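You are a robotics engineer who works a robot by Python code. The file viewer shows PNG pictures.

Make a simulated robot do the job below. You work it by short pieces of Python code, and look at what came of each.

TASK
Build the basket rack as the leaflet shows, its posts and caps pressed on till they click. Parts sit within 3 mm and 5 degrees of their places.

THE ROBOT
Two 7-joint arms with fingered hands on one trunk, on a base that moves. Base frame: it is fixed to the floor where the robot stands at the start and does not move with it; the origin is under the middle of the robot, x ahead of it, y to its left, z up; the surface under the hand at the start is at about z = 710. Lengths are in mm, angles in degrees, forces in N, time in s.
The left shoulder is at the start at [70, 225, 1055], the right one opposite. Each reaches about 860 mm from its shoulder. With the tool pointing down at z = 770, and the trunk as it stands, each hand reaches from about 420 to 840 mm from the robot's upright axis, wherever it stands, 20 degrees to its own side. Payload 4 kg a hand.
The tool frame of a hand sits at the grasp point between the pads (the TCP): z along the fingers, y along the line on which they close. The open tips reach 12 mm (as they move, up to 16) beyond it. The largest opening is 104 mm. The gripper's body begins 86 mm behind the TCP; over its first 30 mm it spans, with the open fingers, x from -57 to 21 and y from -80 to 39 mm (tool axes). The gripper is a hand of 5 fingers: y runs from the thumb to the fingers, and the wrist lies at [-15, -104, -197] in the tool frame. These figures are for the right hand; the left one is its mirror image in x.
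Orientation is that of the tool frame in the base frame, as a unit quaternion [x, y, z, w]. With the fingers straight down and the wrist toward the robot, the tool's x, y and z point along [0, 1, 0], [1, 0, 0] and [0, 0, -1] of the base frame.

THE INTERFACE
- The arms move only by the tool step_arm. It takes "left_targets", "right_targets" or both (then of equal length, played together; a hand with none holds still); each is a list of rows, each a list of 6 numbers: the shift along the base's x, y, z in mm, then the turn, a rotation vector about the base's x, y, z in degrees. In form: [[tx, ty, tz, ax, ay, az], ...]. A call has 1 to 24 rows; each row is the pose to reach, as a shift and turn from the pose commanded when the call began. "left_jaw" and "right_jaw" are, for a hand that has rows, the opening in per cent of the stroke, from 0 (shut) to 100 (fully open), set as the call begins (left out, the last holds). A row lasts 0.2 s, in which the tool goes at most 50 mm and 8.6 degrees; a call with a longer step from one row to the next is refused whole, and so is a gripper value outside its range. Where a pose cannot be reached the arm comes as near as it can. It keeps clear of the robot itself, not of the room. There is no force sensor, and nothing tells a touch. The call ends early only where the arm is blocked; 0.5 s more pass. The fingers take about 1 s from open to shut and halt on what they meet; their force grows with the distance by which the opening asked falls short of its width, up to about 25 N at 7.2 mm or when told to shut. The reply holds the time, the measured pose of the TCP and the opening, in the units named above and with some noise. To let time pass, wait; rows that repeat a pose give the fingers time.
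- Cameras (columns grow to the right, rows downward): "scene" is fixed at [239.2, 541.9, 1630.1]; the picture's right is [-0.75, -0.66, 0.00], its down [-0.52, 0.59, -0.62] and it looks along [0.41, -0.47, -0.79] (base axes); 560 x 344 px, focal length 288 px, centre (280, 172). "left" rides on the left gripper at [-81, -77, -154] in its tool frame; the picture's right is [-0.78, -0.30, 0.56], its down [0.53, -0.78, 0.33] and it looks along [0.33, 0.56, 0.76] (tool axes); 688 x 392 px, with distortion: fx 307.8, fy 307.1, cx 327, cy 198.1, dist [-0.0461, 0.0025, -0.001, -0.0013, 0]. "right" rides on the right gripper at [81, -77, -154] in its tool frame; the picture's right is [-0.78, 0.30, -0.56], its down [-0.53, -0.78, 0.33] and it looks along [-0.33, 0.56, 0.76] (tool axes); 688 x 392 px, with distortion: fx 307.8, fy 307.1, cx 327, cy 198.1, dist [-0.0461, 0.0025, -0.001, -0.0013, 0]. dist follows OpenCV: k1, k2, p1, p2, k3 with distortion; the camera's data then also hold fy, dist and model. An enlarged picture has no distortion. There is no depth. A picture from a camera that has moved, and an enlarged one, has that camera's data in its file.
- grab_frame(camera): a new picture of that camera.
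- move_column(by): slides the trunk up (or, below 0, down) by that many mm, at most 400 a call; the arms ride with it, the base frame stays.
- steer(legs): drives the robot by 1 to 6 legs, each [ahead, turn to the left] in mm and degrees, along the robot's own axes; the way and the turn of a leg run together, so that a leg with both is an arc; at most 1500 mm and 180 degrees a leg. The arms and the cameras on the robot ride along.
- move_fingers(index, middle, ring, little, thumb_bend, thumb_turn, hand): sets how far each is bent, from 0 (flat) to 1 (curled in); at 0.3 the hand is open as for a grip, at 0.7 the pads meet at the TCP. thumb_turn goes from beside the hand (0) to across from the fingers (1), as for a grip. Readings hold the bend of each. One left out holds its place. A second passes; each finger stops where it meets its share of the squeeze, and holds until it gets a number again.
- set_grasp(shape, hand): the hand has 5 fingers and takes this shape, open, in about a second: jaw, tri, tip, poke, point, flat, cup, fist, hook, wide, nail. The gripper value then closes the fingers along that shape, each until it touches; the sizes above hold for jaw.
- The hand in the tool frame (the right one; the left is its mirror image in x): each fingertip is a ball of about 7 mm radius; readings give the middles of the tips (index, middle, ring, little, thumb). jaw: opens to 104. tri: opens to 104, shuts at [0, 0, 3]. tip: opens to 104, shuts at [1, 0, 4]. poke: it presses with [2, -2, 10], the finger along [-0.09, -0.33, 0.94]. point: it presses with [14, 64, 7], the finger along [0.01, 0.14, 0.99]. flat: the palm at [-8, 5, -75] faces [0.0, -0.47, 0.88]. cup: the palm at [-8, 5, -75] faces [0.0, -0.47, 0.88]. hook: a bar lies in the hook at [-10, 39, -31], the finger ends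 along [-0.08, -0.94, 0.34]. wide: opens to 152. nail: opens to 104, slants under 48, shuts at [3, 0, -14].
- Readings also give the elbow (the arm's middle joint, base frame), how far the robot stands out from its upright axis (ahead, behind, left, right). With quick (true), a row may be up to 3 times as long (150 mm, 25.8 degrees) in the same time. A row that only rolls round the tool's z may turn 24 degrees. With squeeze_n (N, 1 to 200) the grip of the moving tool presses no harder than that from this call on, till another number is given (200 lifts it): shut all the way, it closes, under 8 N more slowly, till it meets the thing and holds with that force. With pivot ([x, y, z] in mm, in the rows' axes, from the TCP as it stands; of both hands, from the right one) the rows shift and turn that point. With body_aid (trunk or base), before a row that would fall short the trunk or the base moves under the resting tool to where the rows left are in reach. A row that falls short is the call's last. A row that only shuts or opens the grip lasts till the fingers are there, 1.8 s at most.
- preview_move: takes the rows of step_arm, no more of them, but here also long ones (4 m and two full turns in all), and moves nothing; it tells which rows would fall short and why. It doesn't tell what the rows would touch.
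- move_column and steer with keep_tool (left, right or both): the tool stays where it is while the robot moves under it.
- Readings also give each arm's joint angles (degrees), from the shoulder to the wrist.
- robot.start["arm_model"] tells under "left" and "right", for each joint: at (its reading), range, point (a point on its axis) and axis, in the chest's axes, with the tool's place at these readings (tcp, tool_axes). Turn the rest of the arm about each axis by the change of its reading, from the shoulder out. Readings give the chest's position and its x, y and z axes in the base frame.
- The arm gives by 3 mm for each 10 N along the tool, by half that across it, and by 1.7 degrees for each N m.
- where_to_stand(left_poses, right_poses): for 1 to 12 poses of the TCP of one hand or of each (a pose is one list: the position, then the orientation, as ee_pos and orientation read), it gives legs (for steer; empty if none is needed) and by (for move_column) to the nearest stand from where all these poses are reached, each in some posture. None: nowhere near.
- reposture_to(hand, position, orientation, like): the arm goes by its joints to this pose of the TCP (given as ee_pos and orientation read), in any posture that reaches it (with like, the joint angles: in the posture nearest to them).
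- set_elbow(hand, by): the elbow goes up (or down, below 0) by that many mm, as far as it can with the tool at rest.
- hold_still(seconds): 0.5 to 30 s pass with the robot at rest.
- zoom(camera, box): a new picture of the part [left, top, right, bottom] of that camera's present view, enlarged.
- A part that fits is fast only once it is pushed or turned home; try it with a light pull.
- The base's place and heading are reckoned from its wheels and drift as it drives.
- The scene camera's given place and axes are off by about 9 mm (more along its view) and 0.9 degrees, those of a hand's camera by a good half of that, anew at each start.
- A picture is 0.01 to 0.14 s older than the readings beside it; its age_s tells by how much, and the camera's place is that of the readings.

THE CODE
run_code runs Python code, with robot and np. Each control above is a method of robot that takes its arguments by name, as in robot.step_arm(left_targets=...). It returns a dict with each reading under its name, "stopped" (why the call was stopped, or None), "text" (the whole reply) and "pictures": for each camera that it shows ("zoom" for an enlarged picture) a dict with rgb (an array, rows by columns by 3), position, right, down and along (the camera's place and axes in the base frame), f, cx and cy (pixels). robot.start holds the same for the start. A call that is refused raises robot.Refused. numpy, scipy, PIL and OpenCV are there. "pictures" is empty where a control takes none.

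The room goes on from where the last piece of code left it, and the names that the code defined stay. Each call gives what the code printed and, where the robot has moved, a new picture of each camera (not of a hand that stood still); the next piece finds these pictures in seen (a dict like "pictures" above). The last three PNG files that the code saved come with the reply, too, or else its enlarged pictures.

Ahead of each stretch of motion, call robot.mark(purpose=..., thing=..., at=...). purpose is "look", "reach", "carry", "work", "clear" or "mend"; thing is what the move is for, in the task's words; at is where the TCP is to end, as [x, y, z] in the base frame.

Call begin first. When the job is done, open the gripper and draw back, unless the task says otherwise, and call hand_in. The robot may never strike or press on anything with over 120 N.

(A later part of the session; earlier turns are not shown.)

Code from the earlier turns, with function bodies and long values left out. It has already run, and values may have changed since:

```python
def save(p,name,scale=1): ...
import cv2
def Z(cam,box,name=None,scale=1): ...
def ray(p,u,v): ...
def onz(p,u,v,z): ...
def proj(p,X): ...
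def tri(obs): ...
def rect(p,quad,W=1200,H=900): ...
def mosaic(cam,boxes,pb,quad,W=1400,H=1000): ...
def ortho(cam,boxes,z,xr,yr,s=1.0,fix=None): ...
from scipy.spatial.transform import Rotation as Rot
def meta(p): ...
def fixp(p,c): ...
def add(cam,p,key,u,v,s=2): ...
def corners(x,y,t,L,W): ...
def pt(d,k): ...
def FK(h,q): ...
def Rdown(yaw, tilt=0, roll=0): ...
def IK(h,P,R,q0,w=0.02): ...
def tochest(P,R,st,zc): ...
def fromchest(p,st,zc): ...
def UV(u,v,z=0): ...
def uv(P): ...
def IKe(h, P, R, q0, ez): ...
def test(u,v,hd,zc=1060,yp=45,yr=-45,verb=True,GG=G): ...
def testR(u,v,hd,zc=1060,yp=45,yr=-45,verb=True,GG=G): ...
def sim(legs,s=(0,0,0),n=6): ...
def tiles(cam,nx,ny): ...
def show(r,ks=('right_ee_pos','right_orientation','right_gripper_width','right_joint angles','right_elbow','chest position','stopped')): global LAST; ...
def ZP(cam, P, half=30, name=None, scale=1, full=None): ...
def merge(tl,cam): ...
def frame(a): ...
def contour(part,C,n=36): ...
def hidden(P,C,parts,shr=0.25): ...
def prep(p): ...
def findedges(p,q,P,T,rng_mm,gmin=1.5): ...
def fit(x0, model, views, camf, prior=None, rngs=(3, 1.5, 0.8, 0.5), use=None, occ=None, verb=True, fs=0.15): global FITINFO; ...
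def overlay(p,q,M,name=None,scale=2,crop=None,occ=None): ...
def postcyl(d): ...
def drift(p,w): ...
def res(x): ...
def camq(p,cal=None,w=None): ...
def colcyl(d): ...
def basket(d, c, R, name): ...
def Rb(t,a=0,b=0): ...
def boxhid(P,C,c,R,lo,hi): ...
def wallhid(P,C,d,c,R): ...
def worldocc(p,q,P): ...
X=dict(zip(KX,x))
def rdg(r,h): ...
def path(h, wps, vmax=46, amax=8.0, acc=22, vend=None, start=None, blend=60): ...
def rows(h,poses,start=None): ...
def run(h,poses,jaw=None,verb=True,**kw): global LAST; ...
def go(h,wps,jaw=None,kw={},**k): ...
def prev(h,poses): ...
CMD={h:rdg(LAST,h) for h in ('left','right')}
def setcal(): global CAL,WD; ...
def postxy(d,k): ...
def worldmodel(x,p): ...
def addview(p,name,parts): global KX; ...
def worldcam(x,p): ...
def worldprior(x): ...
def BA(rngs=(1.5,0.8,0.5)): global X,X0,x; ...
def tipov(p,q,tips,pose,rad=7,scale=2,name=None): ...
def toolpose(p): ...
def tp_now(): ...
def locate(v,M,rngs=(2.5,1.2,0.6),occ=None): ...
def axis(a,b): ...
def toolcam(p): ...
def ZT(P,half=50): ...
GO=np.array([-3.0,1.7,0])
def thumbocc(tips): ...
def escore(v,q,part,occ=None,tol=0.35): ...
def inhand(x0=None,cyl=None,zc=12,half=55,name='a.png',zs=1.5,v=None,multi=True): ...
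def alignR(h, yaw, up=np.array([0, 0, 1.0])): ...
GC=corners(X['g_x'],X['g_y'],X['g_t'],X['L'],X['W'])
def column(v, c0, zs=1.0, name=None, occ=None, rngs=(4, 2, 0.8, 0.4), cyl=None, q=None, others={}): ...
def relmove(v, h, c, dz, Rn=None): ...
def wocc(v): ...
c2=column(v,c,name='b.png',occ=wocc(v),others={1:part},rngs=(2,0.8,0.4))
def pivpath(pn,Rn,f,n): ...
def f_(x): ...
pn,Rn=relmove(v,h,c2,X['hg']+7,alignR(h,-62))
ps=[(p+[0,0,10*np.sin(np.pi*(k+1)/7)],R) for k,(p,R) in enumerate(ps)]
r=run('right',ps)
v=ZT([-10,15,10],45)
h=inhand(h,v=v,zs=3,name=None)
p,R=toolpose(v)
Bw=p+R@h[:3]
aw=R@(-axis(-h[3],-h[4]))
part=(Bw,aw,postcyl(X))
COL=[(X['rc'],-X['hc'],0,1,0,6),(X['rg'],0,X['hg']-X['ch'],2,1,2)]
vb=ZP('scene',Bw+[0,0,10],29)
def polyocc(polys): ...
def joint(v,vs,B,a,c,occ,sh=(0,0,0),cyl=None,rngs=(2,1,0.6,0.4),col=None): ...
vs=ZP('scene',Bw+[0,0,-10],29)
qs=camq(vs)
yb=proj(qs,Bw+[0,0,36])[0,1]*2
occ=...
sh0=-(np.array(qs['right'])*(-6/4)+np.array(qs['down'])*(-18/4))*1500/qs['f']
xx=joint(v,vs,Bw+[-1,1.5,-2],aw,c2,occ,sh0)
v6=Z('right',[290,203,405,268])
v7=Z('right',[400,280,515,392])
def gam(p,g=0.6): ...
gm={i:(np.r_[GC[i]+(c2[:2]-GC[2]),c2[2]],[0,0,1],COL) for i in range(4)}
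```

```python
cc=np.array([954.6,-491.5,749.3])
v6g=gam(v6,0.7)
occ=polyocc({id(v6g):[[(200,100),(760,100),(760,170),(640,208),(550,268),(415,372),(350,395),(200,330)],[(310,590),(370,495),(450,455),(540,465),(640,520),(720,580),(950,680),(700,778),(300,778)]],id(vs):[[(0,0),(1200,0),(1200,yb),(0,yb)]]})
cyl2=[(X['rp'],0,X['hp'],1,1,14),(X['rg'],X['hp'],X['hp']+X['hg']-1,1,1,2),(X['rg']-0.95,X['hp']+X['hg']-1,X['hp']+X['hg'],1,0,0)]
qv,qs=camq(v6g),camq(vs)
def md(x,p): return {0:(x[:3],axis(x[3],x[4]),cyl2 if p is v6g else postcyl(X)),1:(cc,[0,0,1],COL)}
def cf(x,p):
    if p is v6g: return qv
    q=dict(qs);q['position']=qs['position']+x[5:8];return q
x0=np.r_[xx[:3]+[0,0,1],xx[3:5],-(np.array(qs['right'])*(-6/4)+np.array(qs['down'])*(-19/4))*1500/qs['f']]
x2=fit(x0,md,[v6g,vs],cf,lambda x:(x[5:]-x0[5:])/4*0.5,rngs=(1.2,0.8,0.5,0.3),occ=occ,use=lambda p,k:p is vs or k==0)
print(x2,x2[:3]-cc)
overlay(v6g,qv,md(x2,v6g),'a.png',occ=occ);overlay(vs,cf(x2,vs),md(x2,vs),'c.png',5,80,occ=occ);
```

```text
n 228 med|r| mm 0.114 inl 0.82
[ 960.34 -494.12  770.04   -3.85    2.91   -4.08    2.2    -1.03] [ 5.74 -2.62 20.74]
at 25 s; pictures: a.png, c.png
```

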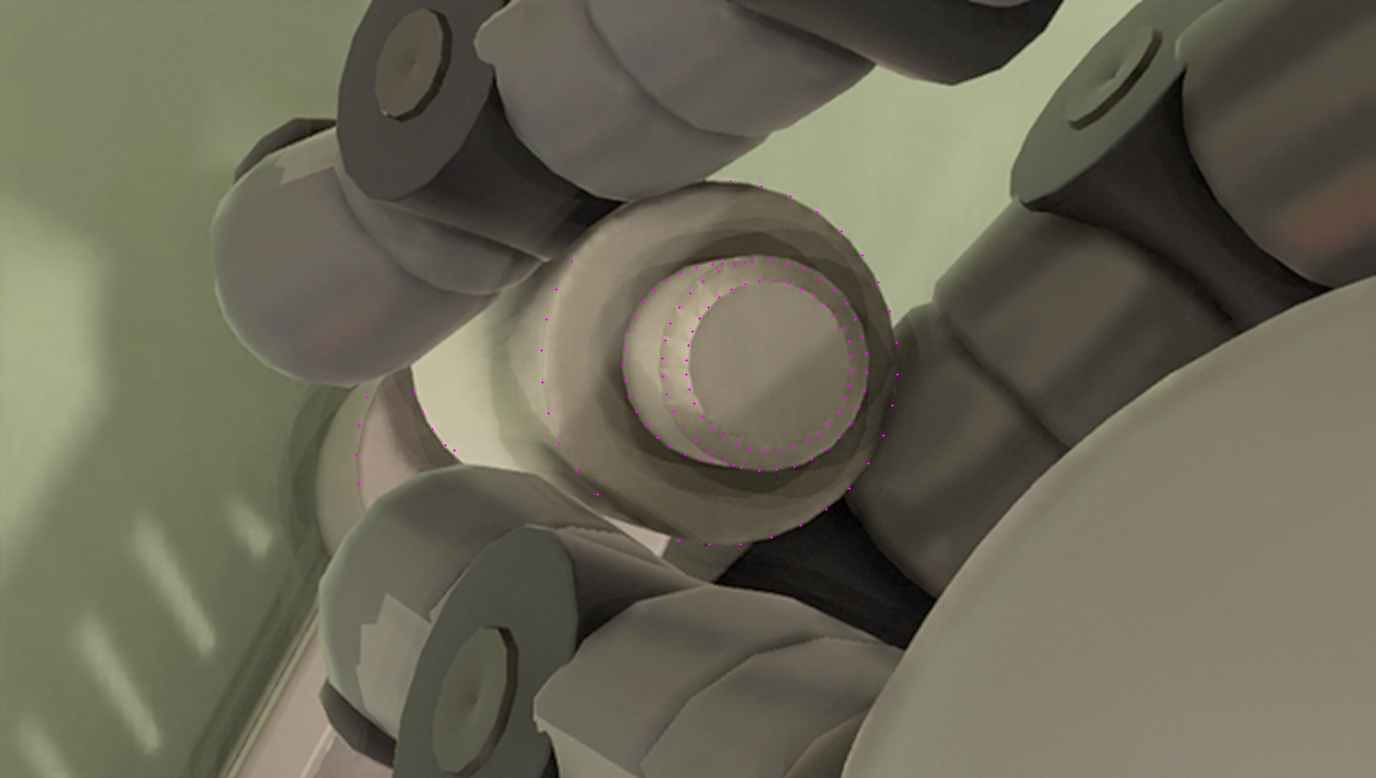

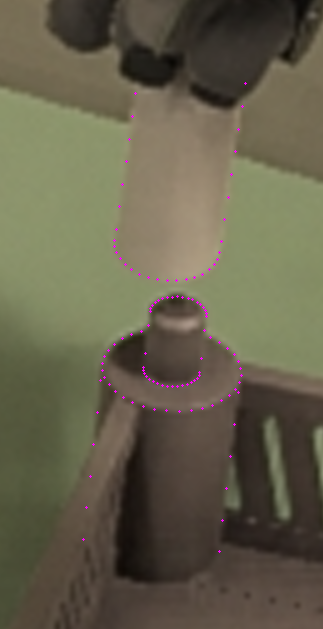

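```python
p,R=toolpose(v6);at=R.T@axis(x2[3],x2[4]);h=np.r_[R.T@(x2[:3]-p),np.degrees(np.arctan(at[:2]/-at[2]))];print(h)
def upright(v,h,up=np.array([0,0,1.])):
    p,R=toolpose(v);a=R@(-axis(-h[3],-h[4]));c=np.cross(a,up)
    return Rot.from_rotvec(c/max(np.linalg.norm(c),1e-9)*np.arcsin(np.linalg.norm(c))).as_matrix()@R
pn,Rn=relmove(v6,h,cc,14.5,upright(v6,h))
r=run('right',pivpath(pn,Rn,h[:3],2));print(r['right_fingertips'])
v6=Z('right',[290,203,405,268]);v6['cam']='right';v6['thr']=0;v6g=gam(v6,0.7)
v7=Z('right',[400,280,515,392]);v7['cam']='right';v7['thr']=0
p,R=toolpose(v6);Bw=p+R@h[:3];aw=R@(-axis(-h[3],-h[4]));print(Bw-cc,aw)
gm={i:(np.r_[GC[i]+(cc[:2]-GC[2]),cc[2]],[0,0,1],COL) for i in range(4)}
overlay(gam(v7),camq(v7),gm,'b.png',1)
overlay(v6g,camq(v6),{0:(Bw,aw,cyl2),1:gm[2]},'a.png');
vs=ZP('scene',Bw+[0,0,-10],29);vs['thr']=0;qs=camq(vs);qs['position']=qs['position']+x2[5:8]
overlay(vs,qs,{0:(Bw,aw,postcyl(X)),1:gm[2]},'c.png',6,80);
```

```text
[-20.76  40.62  38.26  19.52 -27.08]
t=26.0 rows=2 pos=[ 950.8 -472.9  818.5] err=[-0.79 -0.   -0.57] rot=[-0.2  -0.01  0.38] w=7.1 q=[  84.   83.  -93.   23.  -77.   67. -135.] elbow=[ 501.  485. 1047.] chest=1054.2
[[13.4, 17.8, 6.9], [-10.0, -7.7, -3.0], [-25.0, -4.1, -66.6], [-36.9, -6.1, -70.4], [1.8, 0.3, -0.4]]
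[-0.07 -1.47 13.13] [0.   0.01 1.  ]
at 26 s; pictures: scene, right, b.png, a.png, c.png
```

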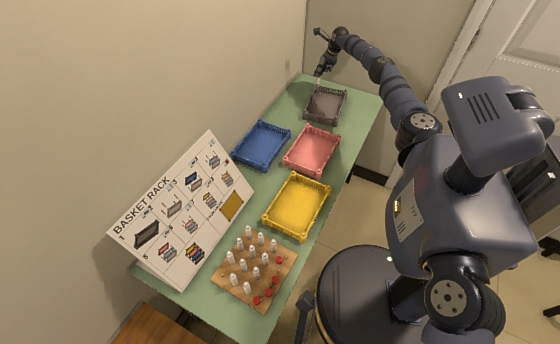

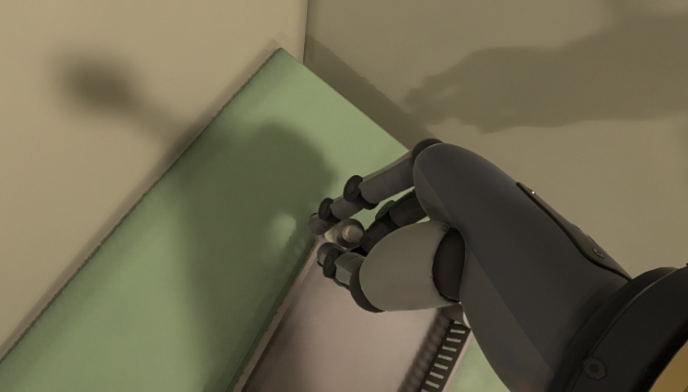

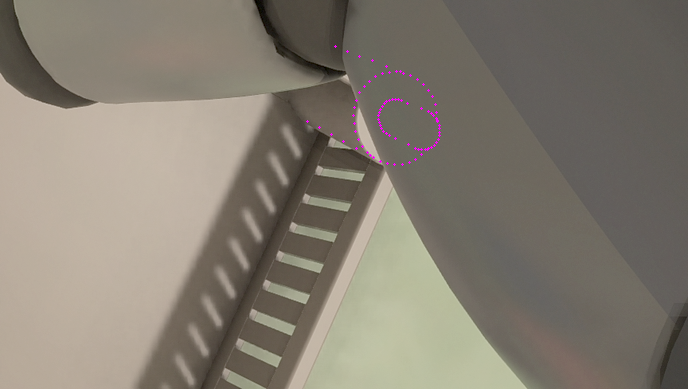

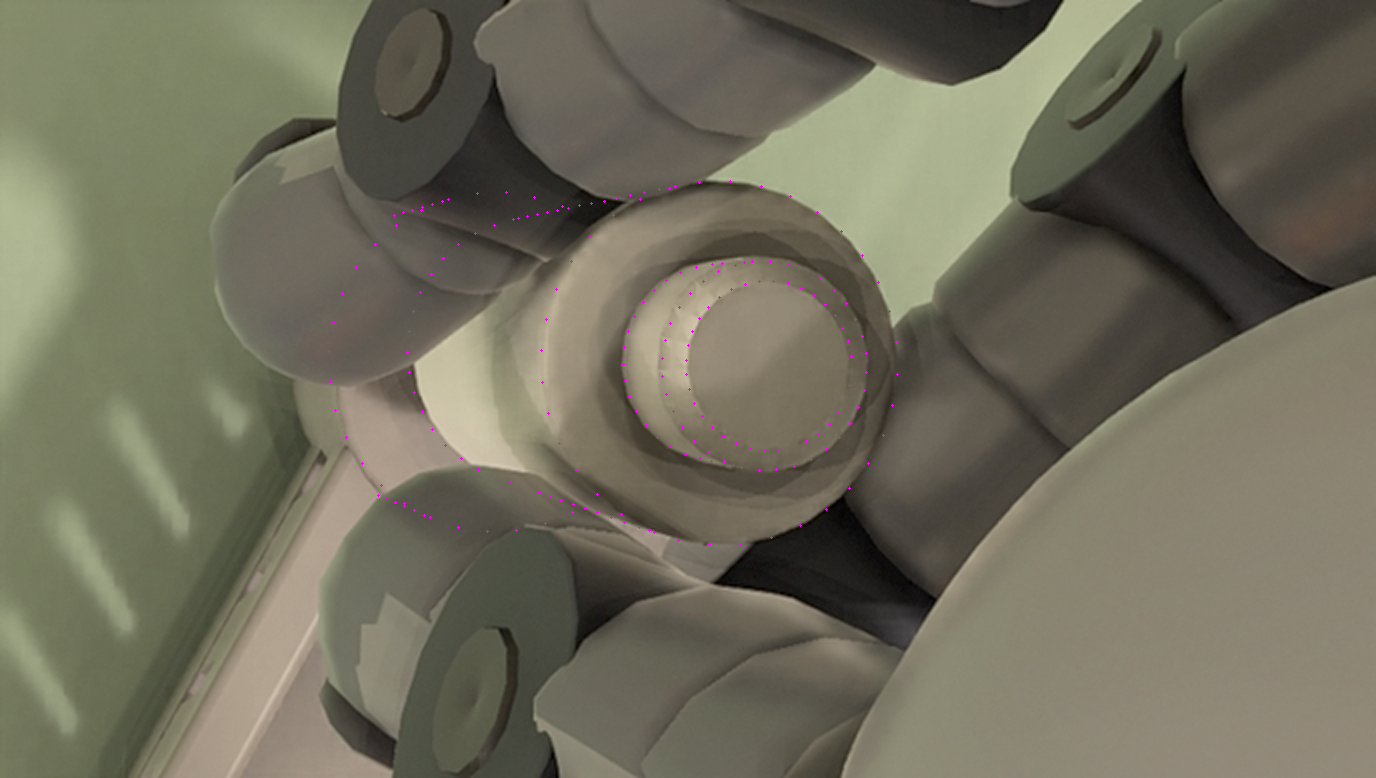

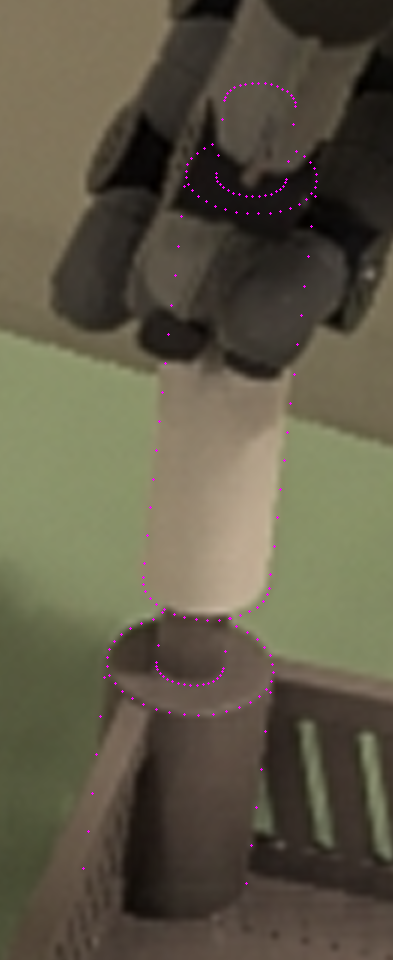

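```python
p0,R0=CMD['right'];d=np.array([0.0,1.35,0])
r=run('right',[(p0+d,R0),(p0+d+[0,0,-3],R0),(p0+d+[0,0,-8],R0)]);print(r['right_fingertips'])
v6=Z('right',[290,203,405,268]);v6['cam']='right';v6['thr']=0;v6g=gam(v6,0.7)
p,R=toolpose(v6);Bw=p+R@h[:3];aw=R@(-axis(-h[3],-h[4]));print(Bw-cc,aw)
overlay(v6g,camq(v6),{0:(Bw,aw,cyl2),1:gm[2]},'a.png');
vs=ZP('scene',Bw+[0,0,-10],29);vs['thr']=0;qs=camq(vs);qs['position']=qs['position']+x2[5:8]
overlay(vs,qs,{0:(Bw,aw,postcyl(X)),1:gm[2]},'c.png',6,80);
```

```text
t=27.1 rows=3 pos=[ 950.7 -471.9  812.4] err=[-0.89 -0.35  1.33] rot=[-0.28 -0.14  0.34] w=10.0 q=[  82.   83.  -93.   24.  -76.   65. -135.] elbow=[ 501.  485. 1045.] chest=1054.2
[[14.0, 19.4, 8.0], [-10.0, -7.7, -3.0], [-25.0, -4.1, -66.6], [-36.9, -6.1, -70.4], [2.0, -1.5, -0.5]]
[-0.67  0.62  6.55] [0.   0.01 1.  ]
at 27 s; pictures: scene, right, a.png, c.png
```

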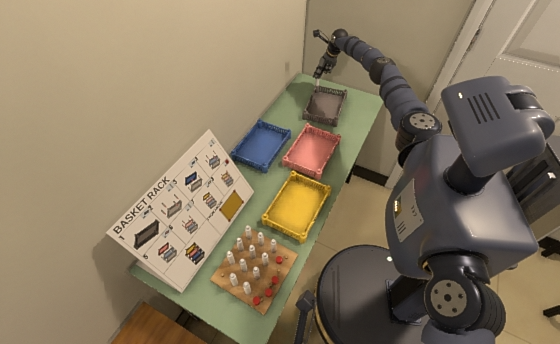

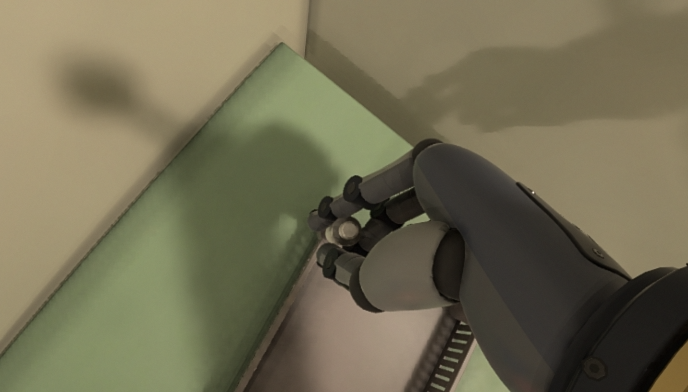

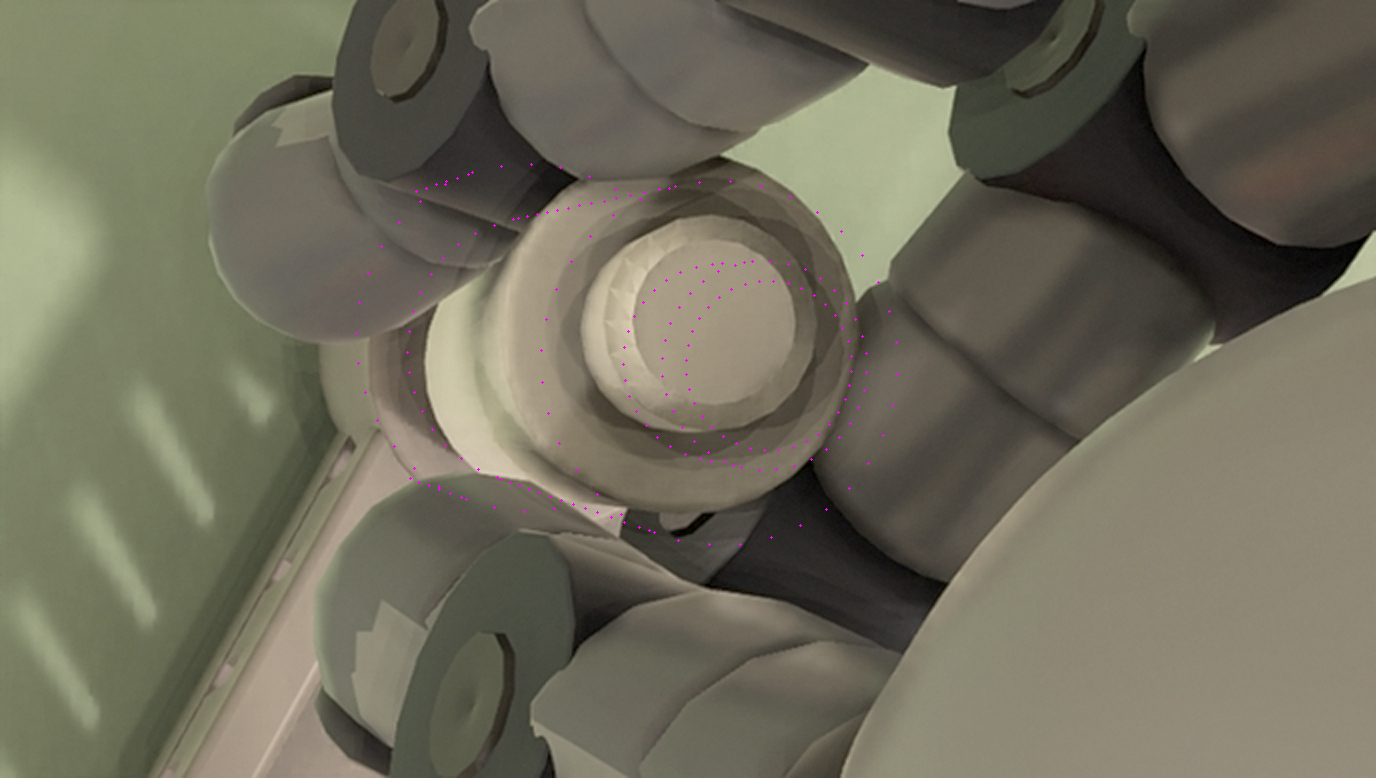

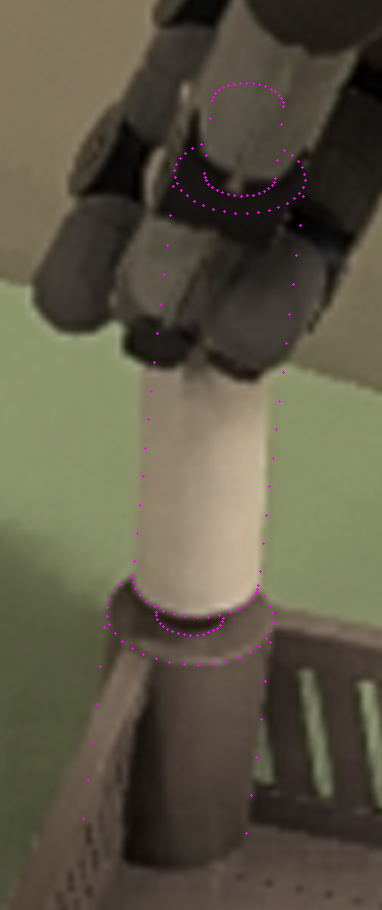

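```python
robot.mark(purpose='work',thing='post',at=[950,-472,805])
p0,R0=CMD['right'];d=np.array([-1.5,-0.9,0])
r=run('right',[(p0+d+[0,0,-2],R0),(p0+d+[0,0,-5],R0),(p0+d+[0,0,-8],R0)]);print(r['right_fingertips'])
def look1():
    v6=Z('right',[290,203,405,268]);v6['cam']='right';v6['thr']=0;v6g=gam(v6,0.7)
    p,R=toolpose(v6);Bw=p+R@h[:3];aw=R@(-axis(-h[3],-h[4]));print(Bw-cc,aw)
    overlay(v6g,camq(v6),{0:(cc,[0,0,1],cyl2),1:gm[2]},'a.png');
    vs=ZP('scene',cc+[0,0,10],29);vs['thr']=0;qs=camq(vs);qs['position']=qs['position']+x2[5:8]
    overlay(vs,qs,{0:(cc,[0,0,1],postcyl(X)),1:gm[2]},'c.png',6,80);
look1()
```

```text
t=28.2 rows=3 pos=[ 948.4 -472.9  804.7] err=[-1.69 -0.45  1.63] rot=[-0.37 -0.21  0.06] w=9.8 q=[  80.   83.  -93.   25.  -74.   64. -135.] elbow=[ 499.  486. 1042.] chest=1053.4
[[14.7, 18.9, 8.1], [-9.2, -9.5, -4.0], [-25.0, -4.1, -66.6], [-36.9, -6.1, -70.4], [1.7, -0.6, 1.6]]
[-1.92  0.18  0.25] [-0.    0.01  1.  ]
at 28 s; pictures: scene, right, a.png, c.png
```

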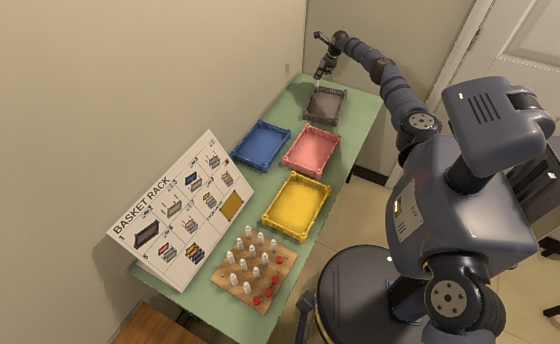

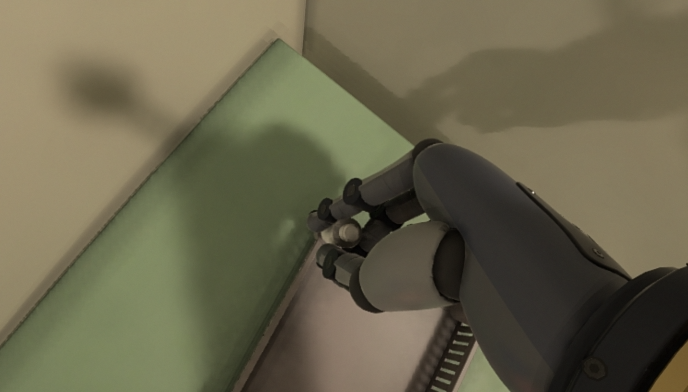

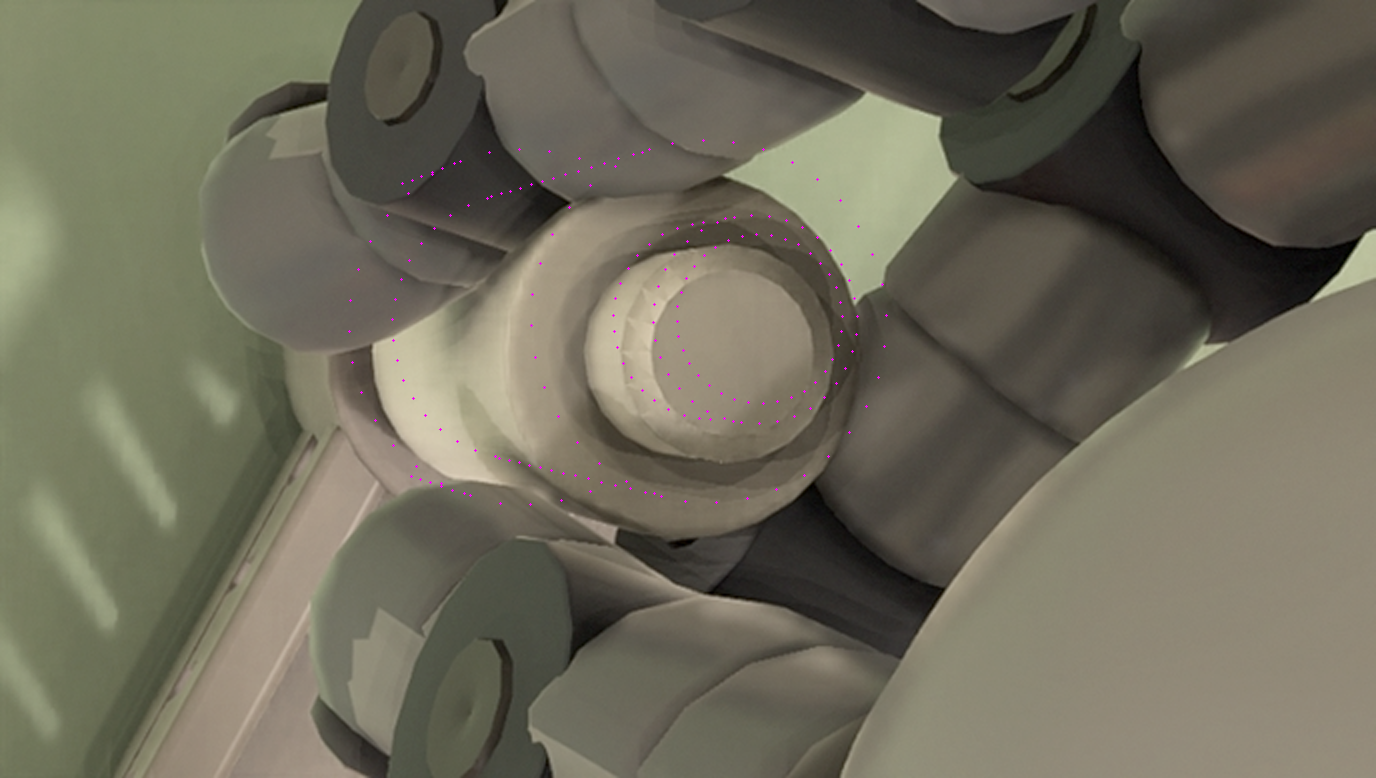

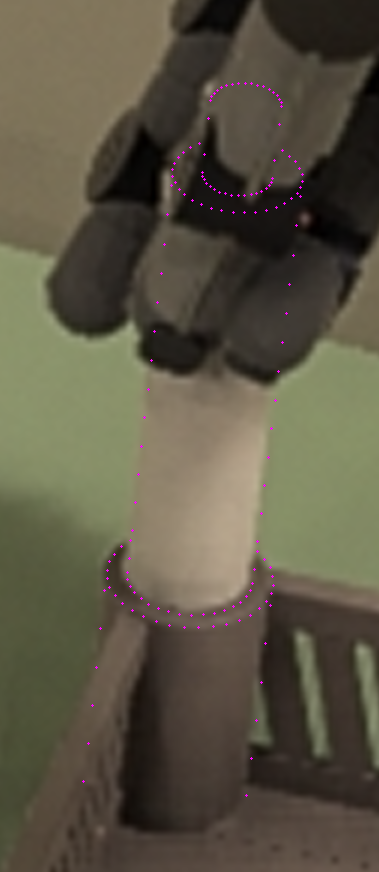

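```python
robot.mark(purpose='mend',thing='post',at=[955,-491,850])
r=robot.move_fingers(index=0.42,thumb_bend=0.52,hand='right');show(r,('time_s','right_fingertips','right_bend','right_ee_pos'))
p0,R0=CMD['right'];sx=-R0[:,0]*4;sx[2]=0
r=run('right',[(p0+sx+[0,0,5],R0),(p0+sx*1.5+[0,0,20],R0),(p0+sx*1.5+[-4,3,42],R0)])
look1()
```

```text
{'time_s': 29.5, 'right_fingertips': [[12.4, 29.2, 8.2], [-9.2, -9.5, -4.0], [-25.0, -4.1, -66.6], [-36.9, -6.1, -70.4], [-0.7, -18.7, 4.0]], 'right_bend': [0.49, 0.76, 1.0, 1.0, 0.67, 1.0], 'right_ee_pos': [948.8, -472.3, 804.1]}
t=30.6 rows=3 pos=[ 939.6 -473.1  845.9] err=[-1.19 -1.46  0.83] rot=[-0.29 -0.07  0.1 ] w=56.2 q=[  89.   89.  -89.   34.  -87.   70. -129.] elbow=[ 517.  459. 1052.] chest=1053.9
[-10.63   0.98  41.24] [-0.    0.01  1.  ]
at 31 s; pictures: scene, right, a.png, c.png
```

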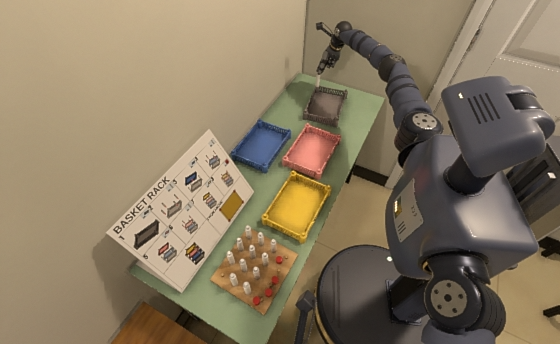

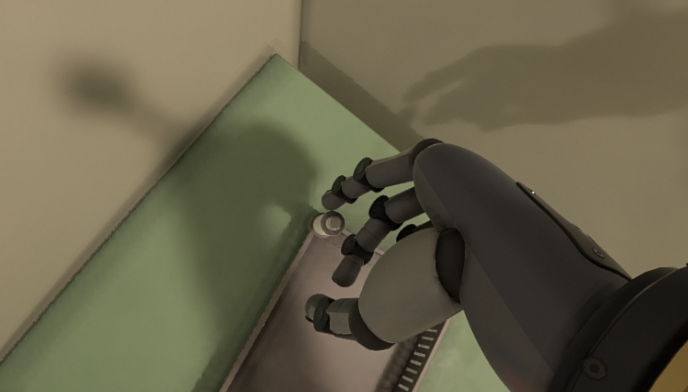

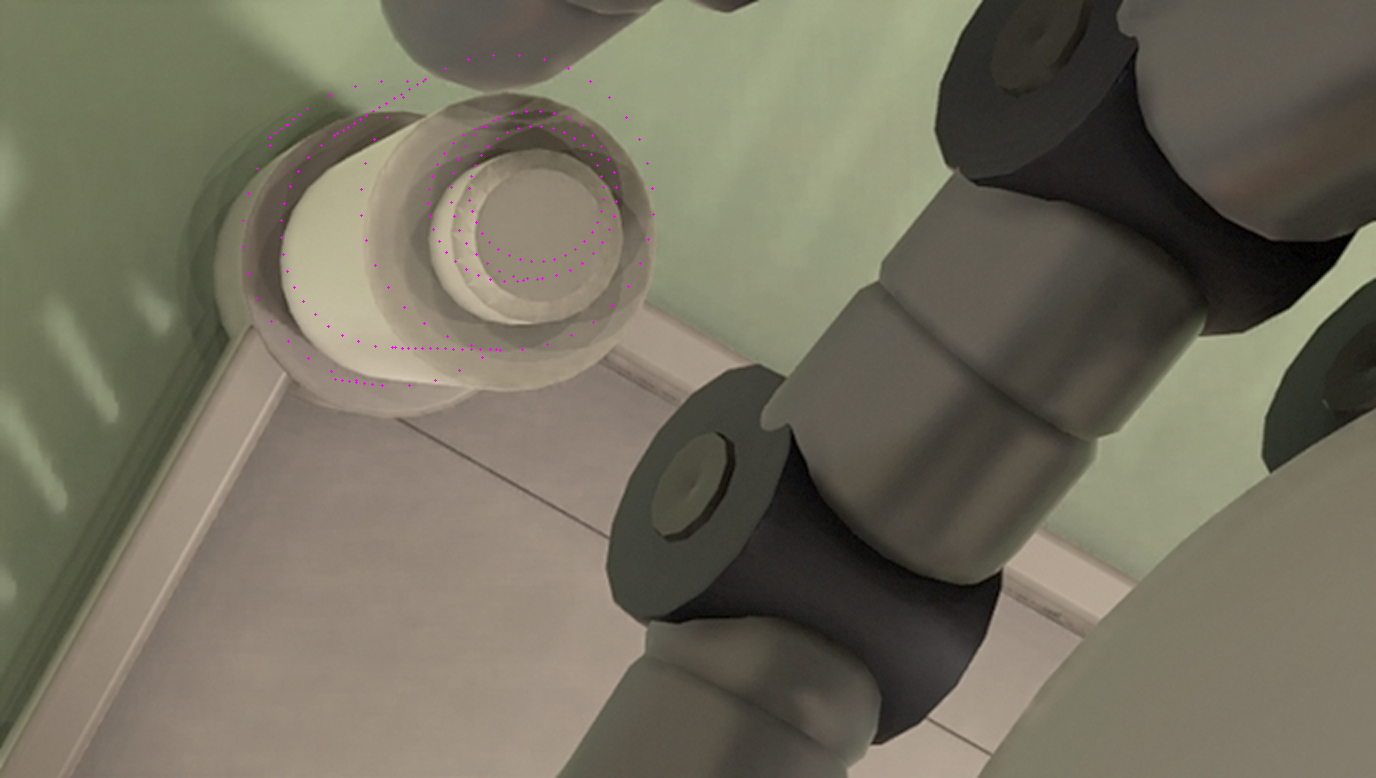

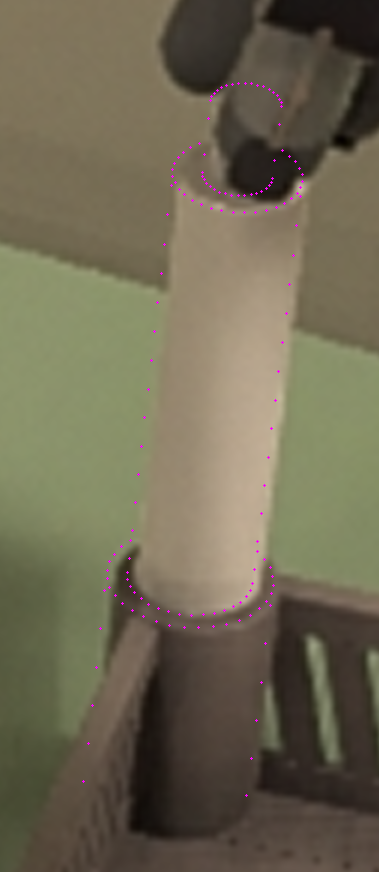

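```python
cc=np.array([952.6,-491,749.5]);Rn=Rdown(-30)
r=go('right',[(np.r_[cc[:2],846]-Rn@GO,Rn)],jaw=36,kw=dict(squeeze_n=200),acc=30)
print(r['right_fingertips'])
def seated(v,c0,name='a.png',occ=None,cyl=None,rngs=(3,1.5,0.7,0.4),free=False):
    # fit column and the part on it: x = col xyz, gap, tilt(2), foot offset(2)
    cyl=cyl or postcyl(X);q=camq(v);col=[(X['rc'],-X['hc'],0,1,0,0)]
    md=lambda x,p:{0:(x[:3]+[x[6],x[7],x[3]],axis(x[4],x[5]),cyl),1:(x[:3],[0,0,1],col)};best=[]
    for dx,dy in [(0,0),(2.5,0),(-2.5,0),(0,2.5),(0,-2.5)]:
        xx=fit(np.r_[np.array(c0)+[dx,dy,0],0,0,0,0,0],md,[v],lambda x,p:q,lambda x:np.r_[(x[2]-c0[2])*0.3,x[6:]*(1 if free else 30),x[3]*0.01],rngs=rngs,occ=occ,verb=False)
        M=md(xx,v);best.append((escore(v,q,M[0],occ)+0.5*escore(v,q,M[1],occ),xx))
    best.sort(key=lambda b:-b[0]);xx=best[0][1];print('seated col,gap,tilt',round(best[0][0],2),xx)
    if name: overlay(v,q,md(xx,v),name,occ=occ)
    return xx
v=ZT([0,0,55],50);v['thr']=0
xs=seated(v,cc,occ=wocc(v))
```

```text
t=32.5 rows=7 pos=[ 951.4 -487.9  845.9] err=[-1.23 -0.35 -0.1 ] rot=[-0.06  0.1  -0.1 ] w=38.9 q=[  85.   95.  -88.   54. -107.   55. -148.] elbow=[ 533.  425. 1056.] chest=1053.9
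[[8.4, 25.8, 4.0], [-8.8, 26.2, 2.5], [-25.0, -7.0, -55.6], [-35.8, -7.8, -61.0], [0.0, -26.2, 3.2]]
seated col,gap,tilt 1.24 [ 956.27 -489.58  750.41    0.66    0.1    -0.14    0.      0.  ]
at 33 s; pictures: scene, right, a.png
```

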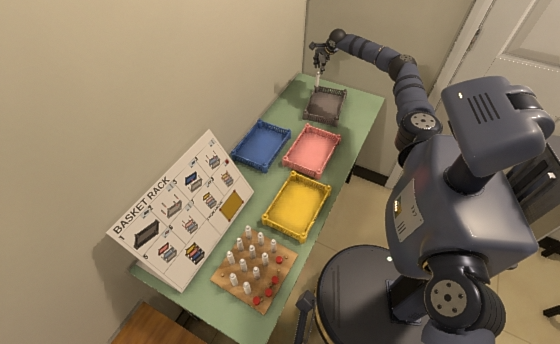

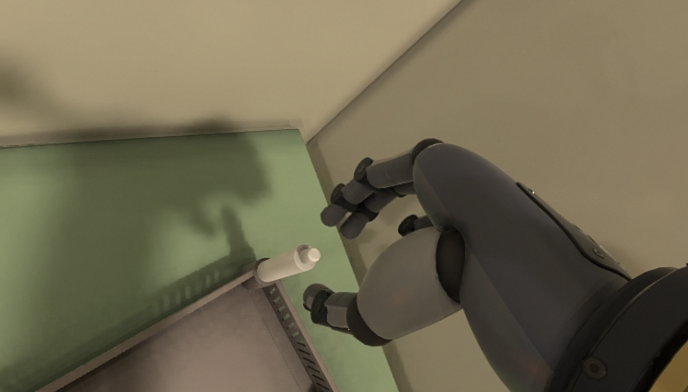

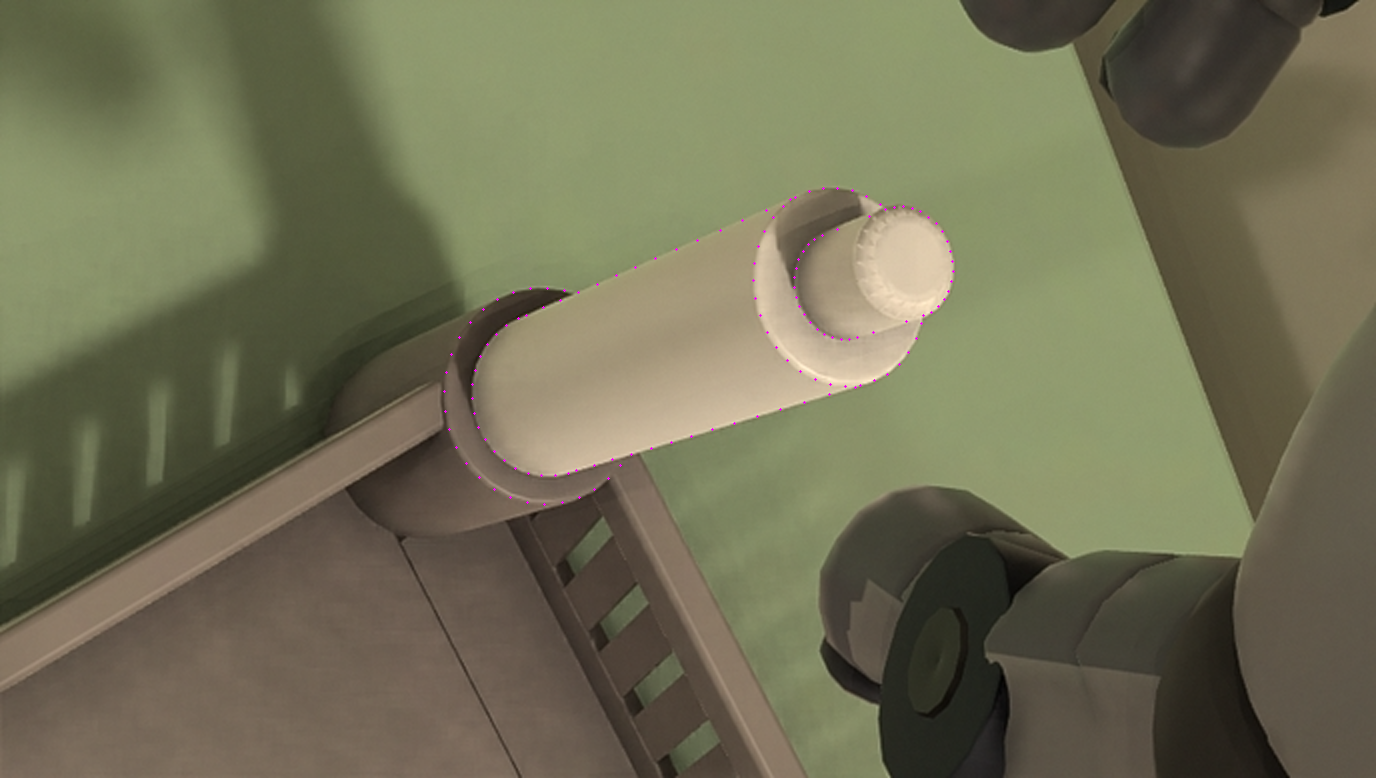

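```python
hg_=np.r_[GO[:2],51.,0,0]
pn,Rn=relmove(v,hg_,xs[:3],0,upright(v,hg_))
r=go('right',[(pn,Rn)],acc=16,vmax=30)
r=robot.move_fingers(index=0.675,middle=0.675,thumb_bend=0.67,hand='right');show(r,('time_s','right_fingertips','right_bend','right_ee_pos','right_gripper_width'))
v=ZT([0,0,15],50);v['thr']=0
xs=seated(v,xs[:3],occ=wocc(v));p,R=toolpose(v);print('foot in tool',R.T@(xs[:3]-p))
```

```text
t=34.1 rows=3 pos=[ 957.1 -484.6  801.5] err=[-0.11  2.01  0.23] rot=[-0.05  0.21 -0.1 ] w=38.9 q=[  80.   92.  -94.   51. -101.   47. -146.] elbow=[ 525.  437. 1052.] chest=1053.9
{'time_s': 36.0, 'right_fingertips': [[6.4, 14.7, 4.8], [-11.7, 13.8, 4.0], [-25.0, -7.0, -55.6], [-35.8, -7.8, -61.0], [0.5, -10.7, 2.7]], 'right_bend': [0.63, 0.65, 0.95, 0.96, 0.68, 1.0], 'right_ee_pos': [956.0, -486.0, 802.3], 'right_gripper_width': 11.2}
seated col,gap,tilt 1.14 [ 958.18 -491.25  751.08    0.63    0.21   -0.42    0.      0.  ]
foot in tool [-5.03  4.93 51.  ]
at 36 s; pictures: scene, right, a.png
```

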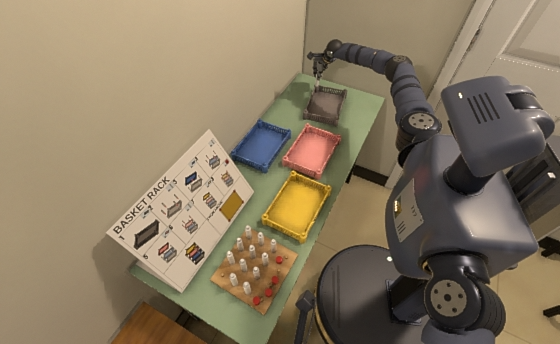

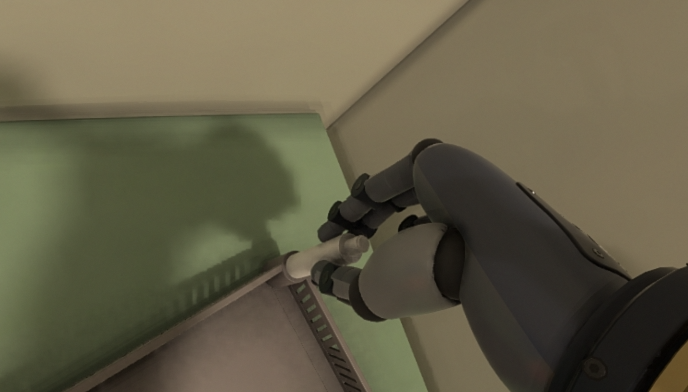

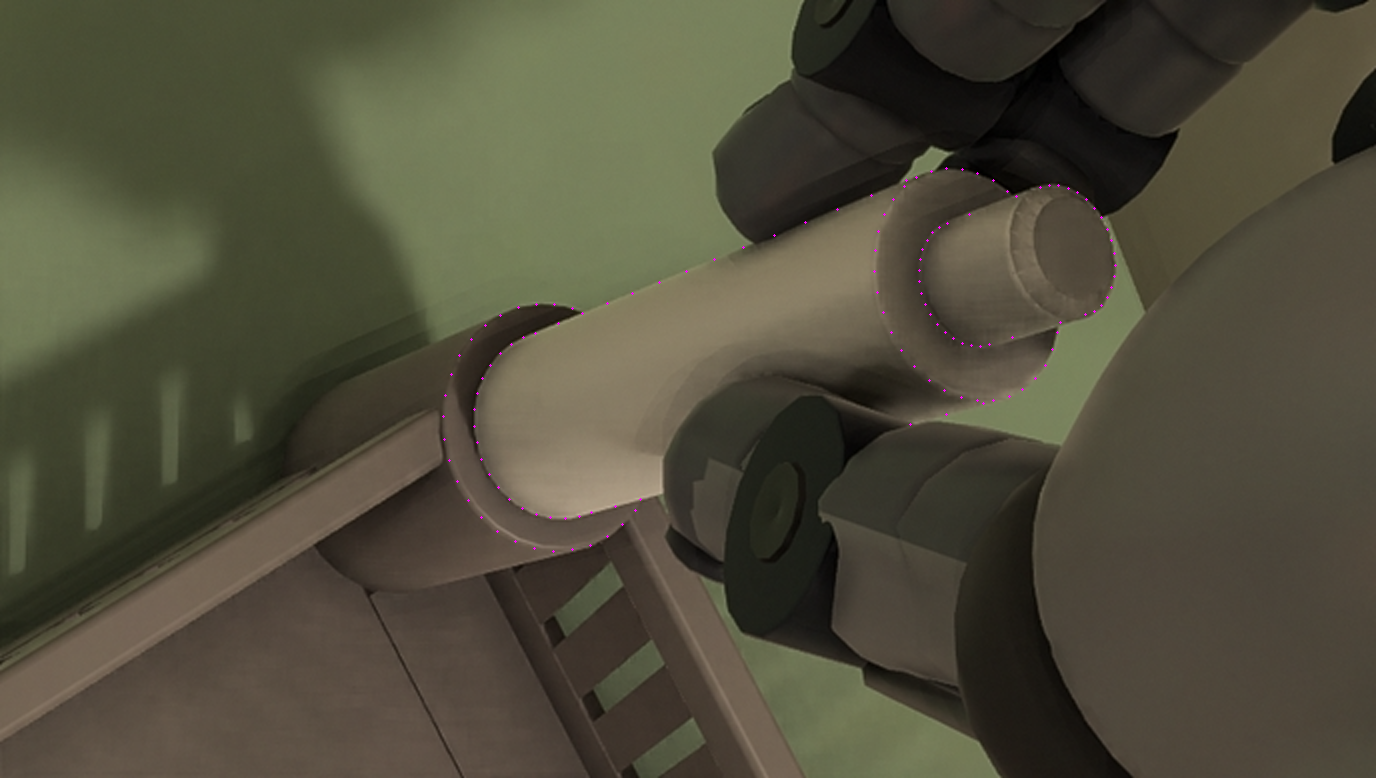

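```python
robot.mark(purpose='work',thing='post',at=[956,-486,795])
p0,R0=CMD['right']
r=run('right',[(p0+[0,0,-z],R0) for z in (3,6,8)]);print(r['right_fingertips'],r['right_bend'])
v=ZT([0,0,15],50);v['thr']=0
xs=seated(v,xs[:3],occ=wocc(v));p,R=toolpose(v);print('foot in tool',R.T@(xs[:3]-p))
```

```text
t=37.1 rows=3 pos=[ 956.9 -486.7  797. ] err=[-0.31 -0.09  3.73] rot=[-0.08 -0.2   0.  ] w=11.9 q=[  80.   92.  -94.   51. -100.   46. -145.] elbow=[ 526.  437. 1050.] chest=1053.9
[[4.8, 10.4, 3.3], [-10.3, 10.3, 4.7], [-25.0, -7.0, -55.6], [-35.8, -7.8, -61.0], [-1.6, -15.4, 4.4]] [0.68, 0.66, 0.95, 0.96, 0.67, 1.0]
seated col,gap,tilt 1.14 [ 953.55 -490.46  751.84    0.63    0.09   -0.31    0.      0.  ]
foot in tool [-6.42 -0.62 46.38]
at 37 s; pictures: scene, right, a.png
```

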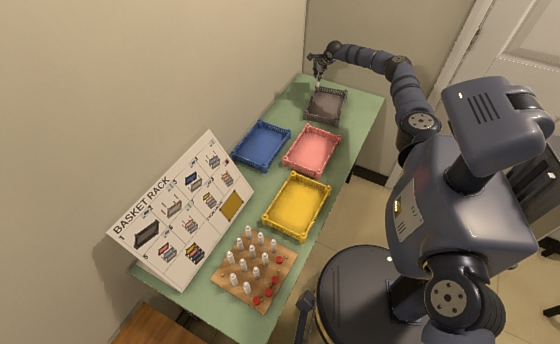

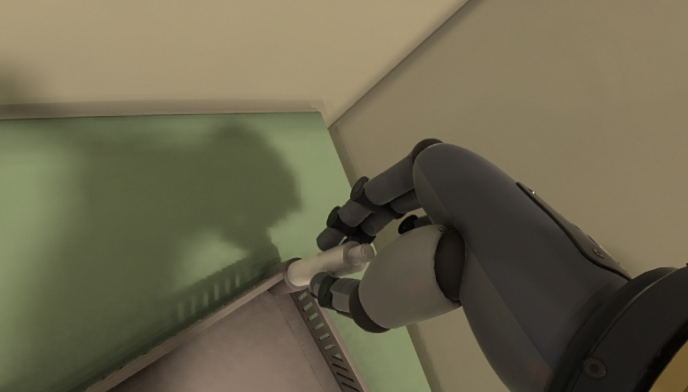

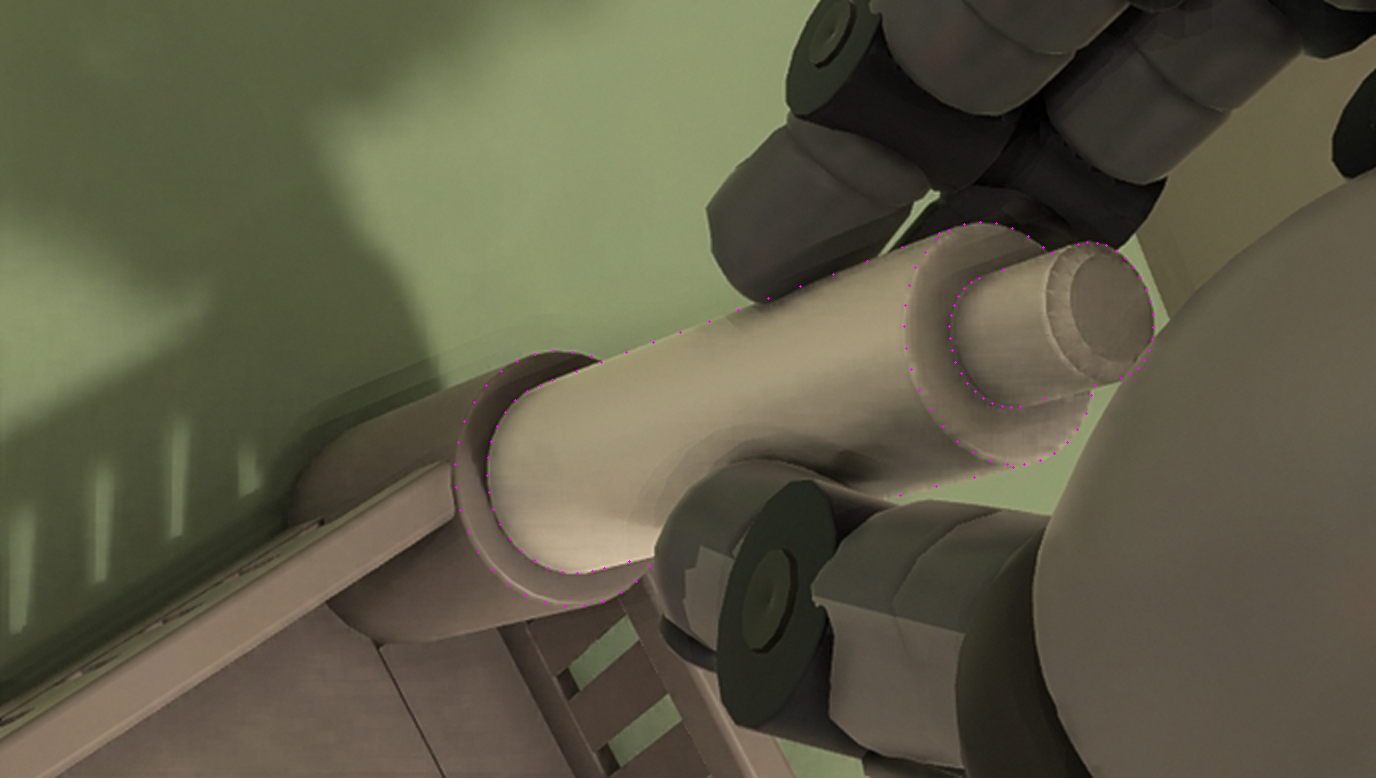

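```python
p0,R0=CMD['right']
r=run('right',[(p0+[0,0,z],R0) for z in (4,8)]);print(r['right_fingertips'],r['right_bend'])
v=ZT([0,0,15],50);v['thr']=0
xs=seated(v,xs[:3]+[0,0,3],occ=wocc(v));p,R=toolpose(v);print('foot in tool',R.T@(xs[:3]-p))
vs=ZP('scene',cc+[0,0,-10],29);vs['thr']=0;qs=camq(vs);qs['position']=qs['position']+x2[5:8]
overlay(vs,qs,{0:(cc,[0,0,1],postcyl(X)),1:(cc,[0,0,1],[(X['rc'],-X['hc'],0,1,1,6)])},'c.png',6,80);
```

```text
t=38.2 rows=2 pos=[ 956.8 -485.5  802. ] err=[-0.41  1.11  0.73] rot=[0.   0.11 0.  ] w=9.8 q=[  80.   93.  -94.   51. -101.   47. -146.] elbow=[ 527.  439. 1052.] chest=1053.8
[[5.7, 14.0, 4.9], [-9.9, 16.3, 4.3], [-25.0, -7.0, -55.6], [-35.8, -7.8, -61.0], [0.4, -9.4, 2.5]] [0.64, 0.63, 0.95, 0.96, 0.68, 1.0]
seated col,gap,tilt 0.49 [ 957.05 -492.54  756.46    7.75   -0.89    7.44   -0.      0.  ]
foot in tool [-5.57  2.66 46.49]
at 39 s; pictures: scene, right, a.png, c.png
```

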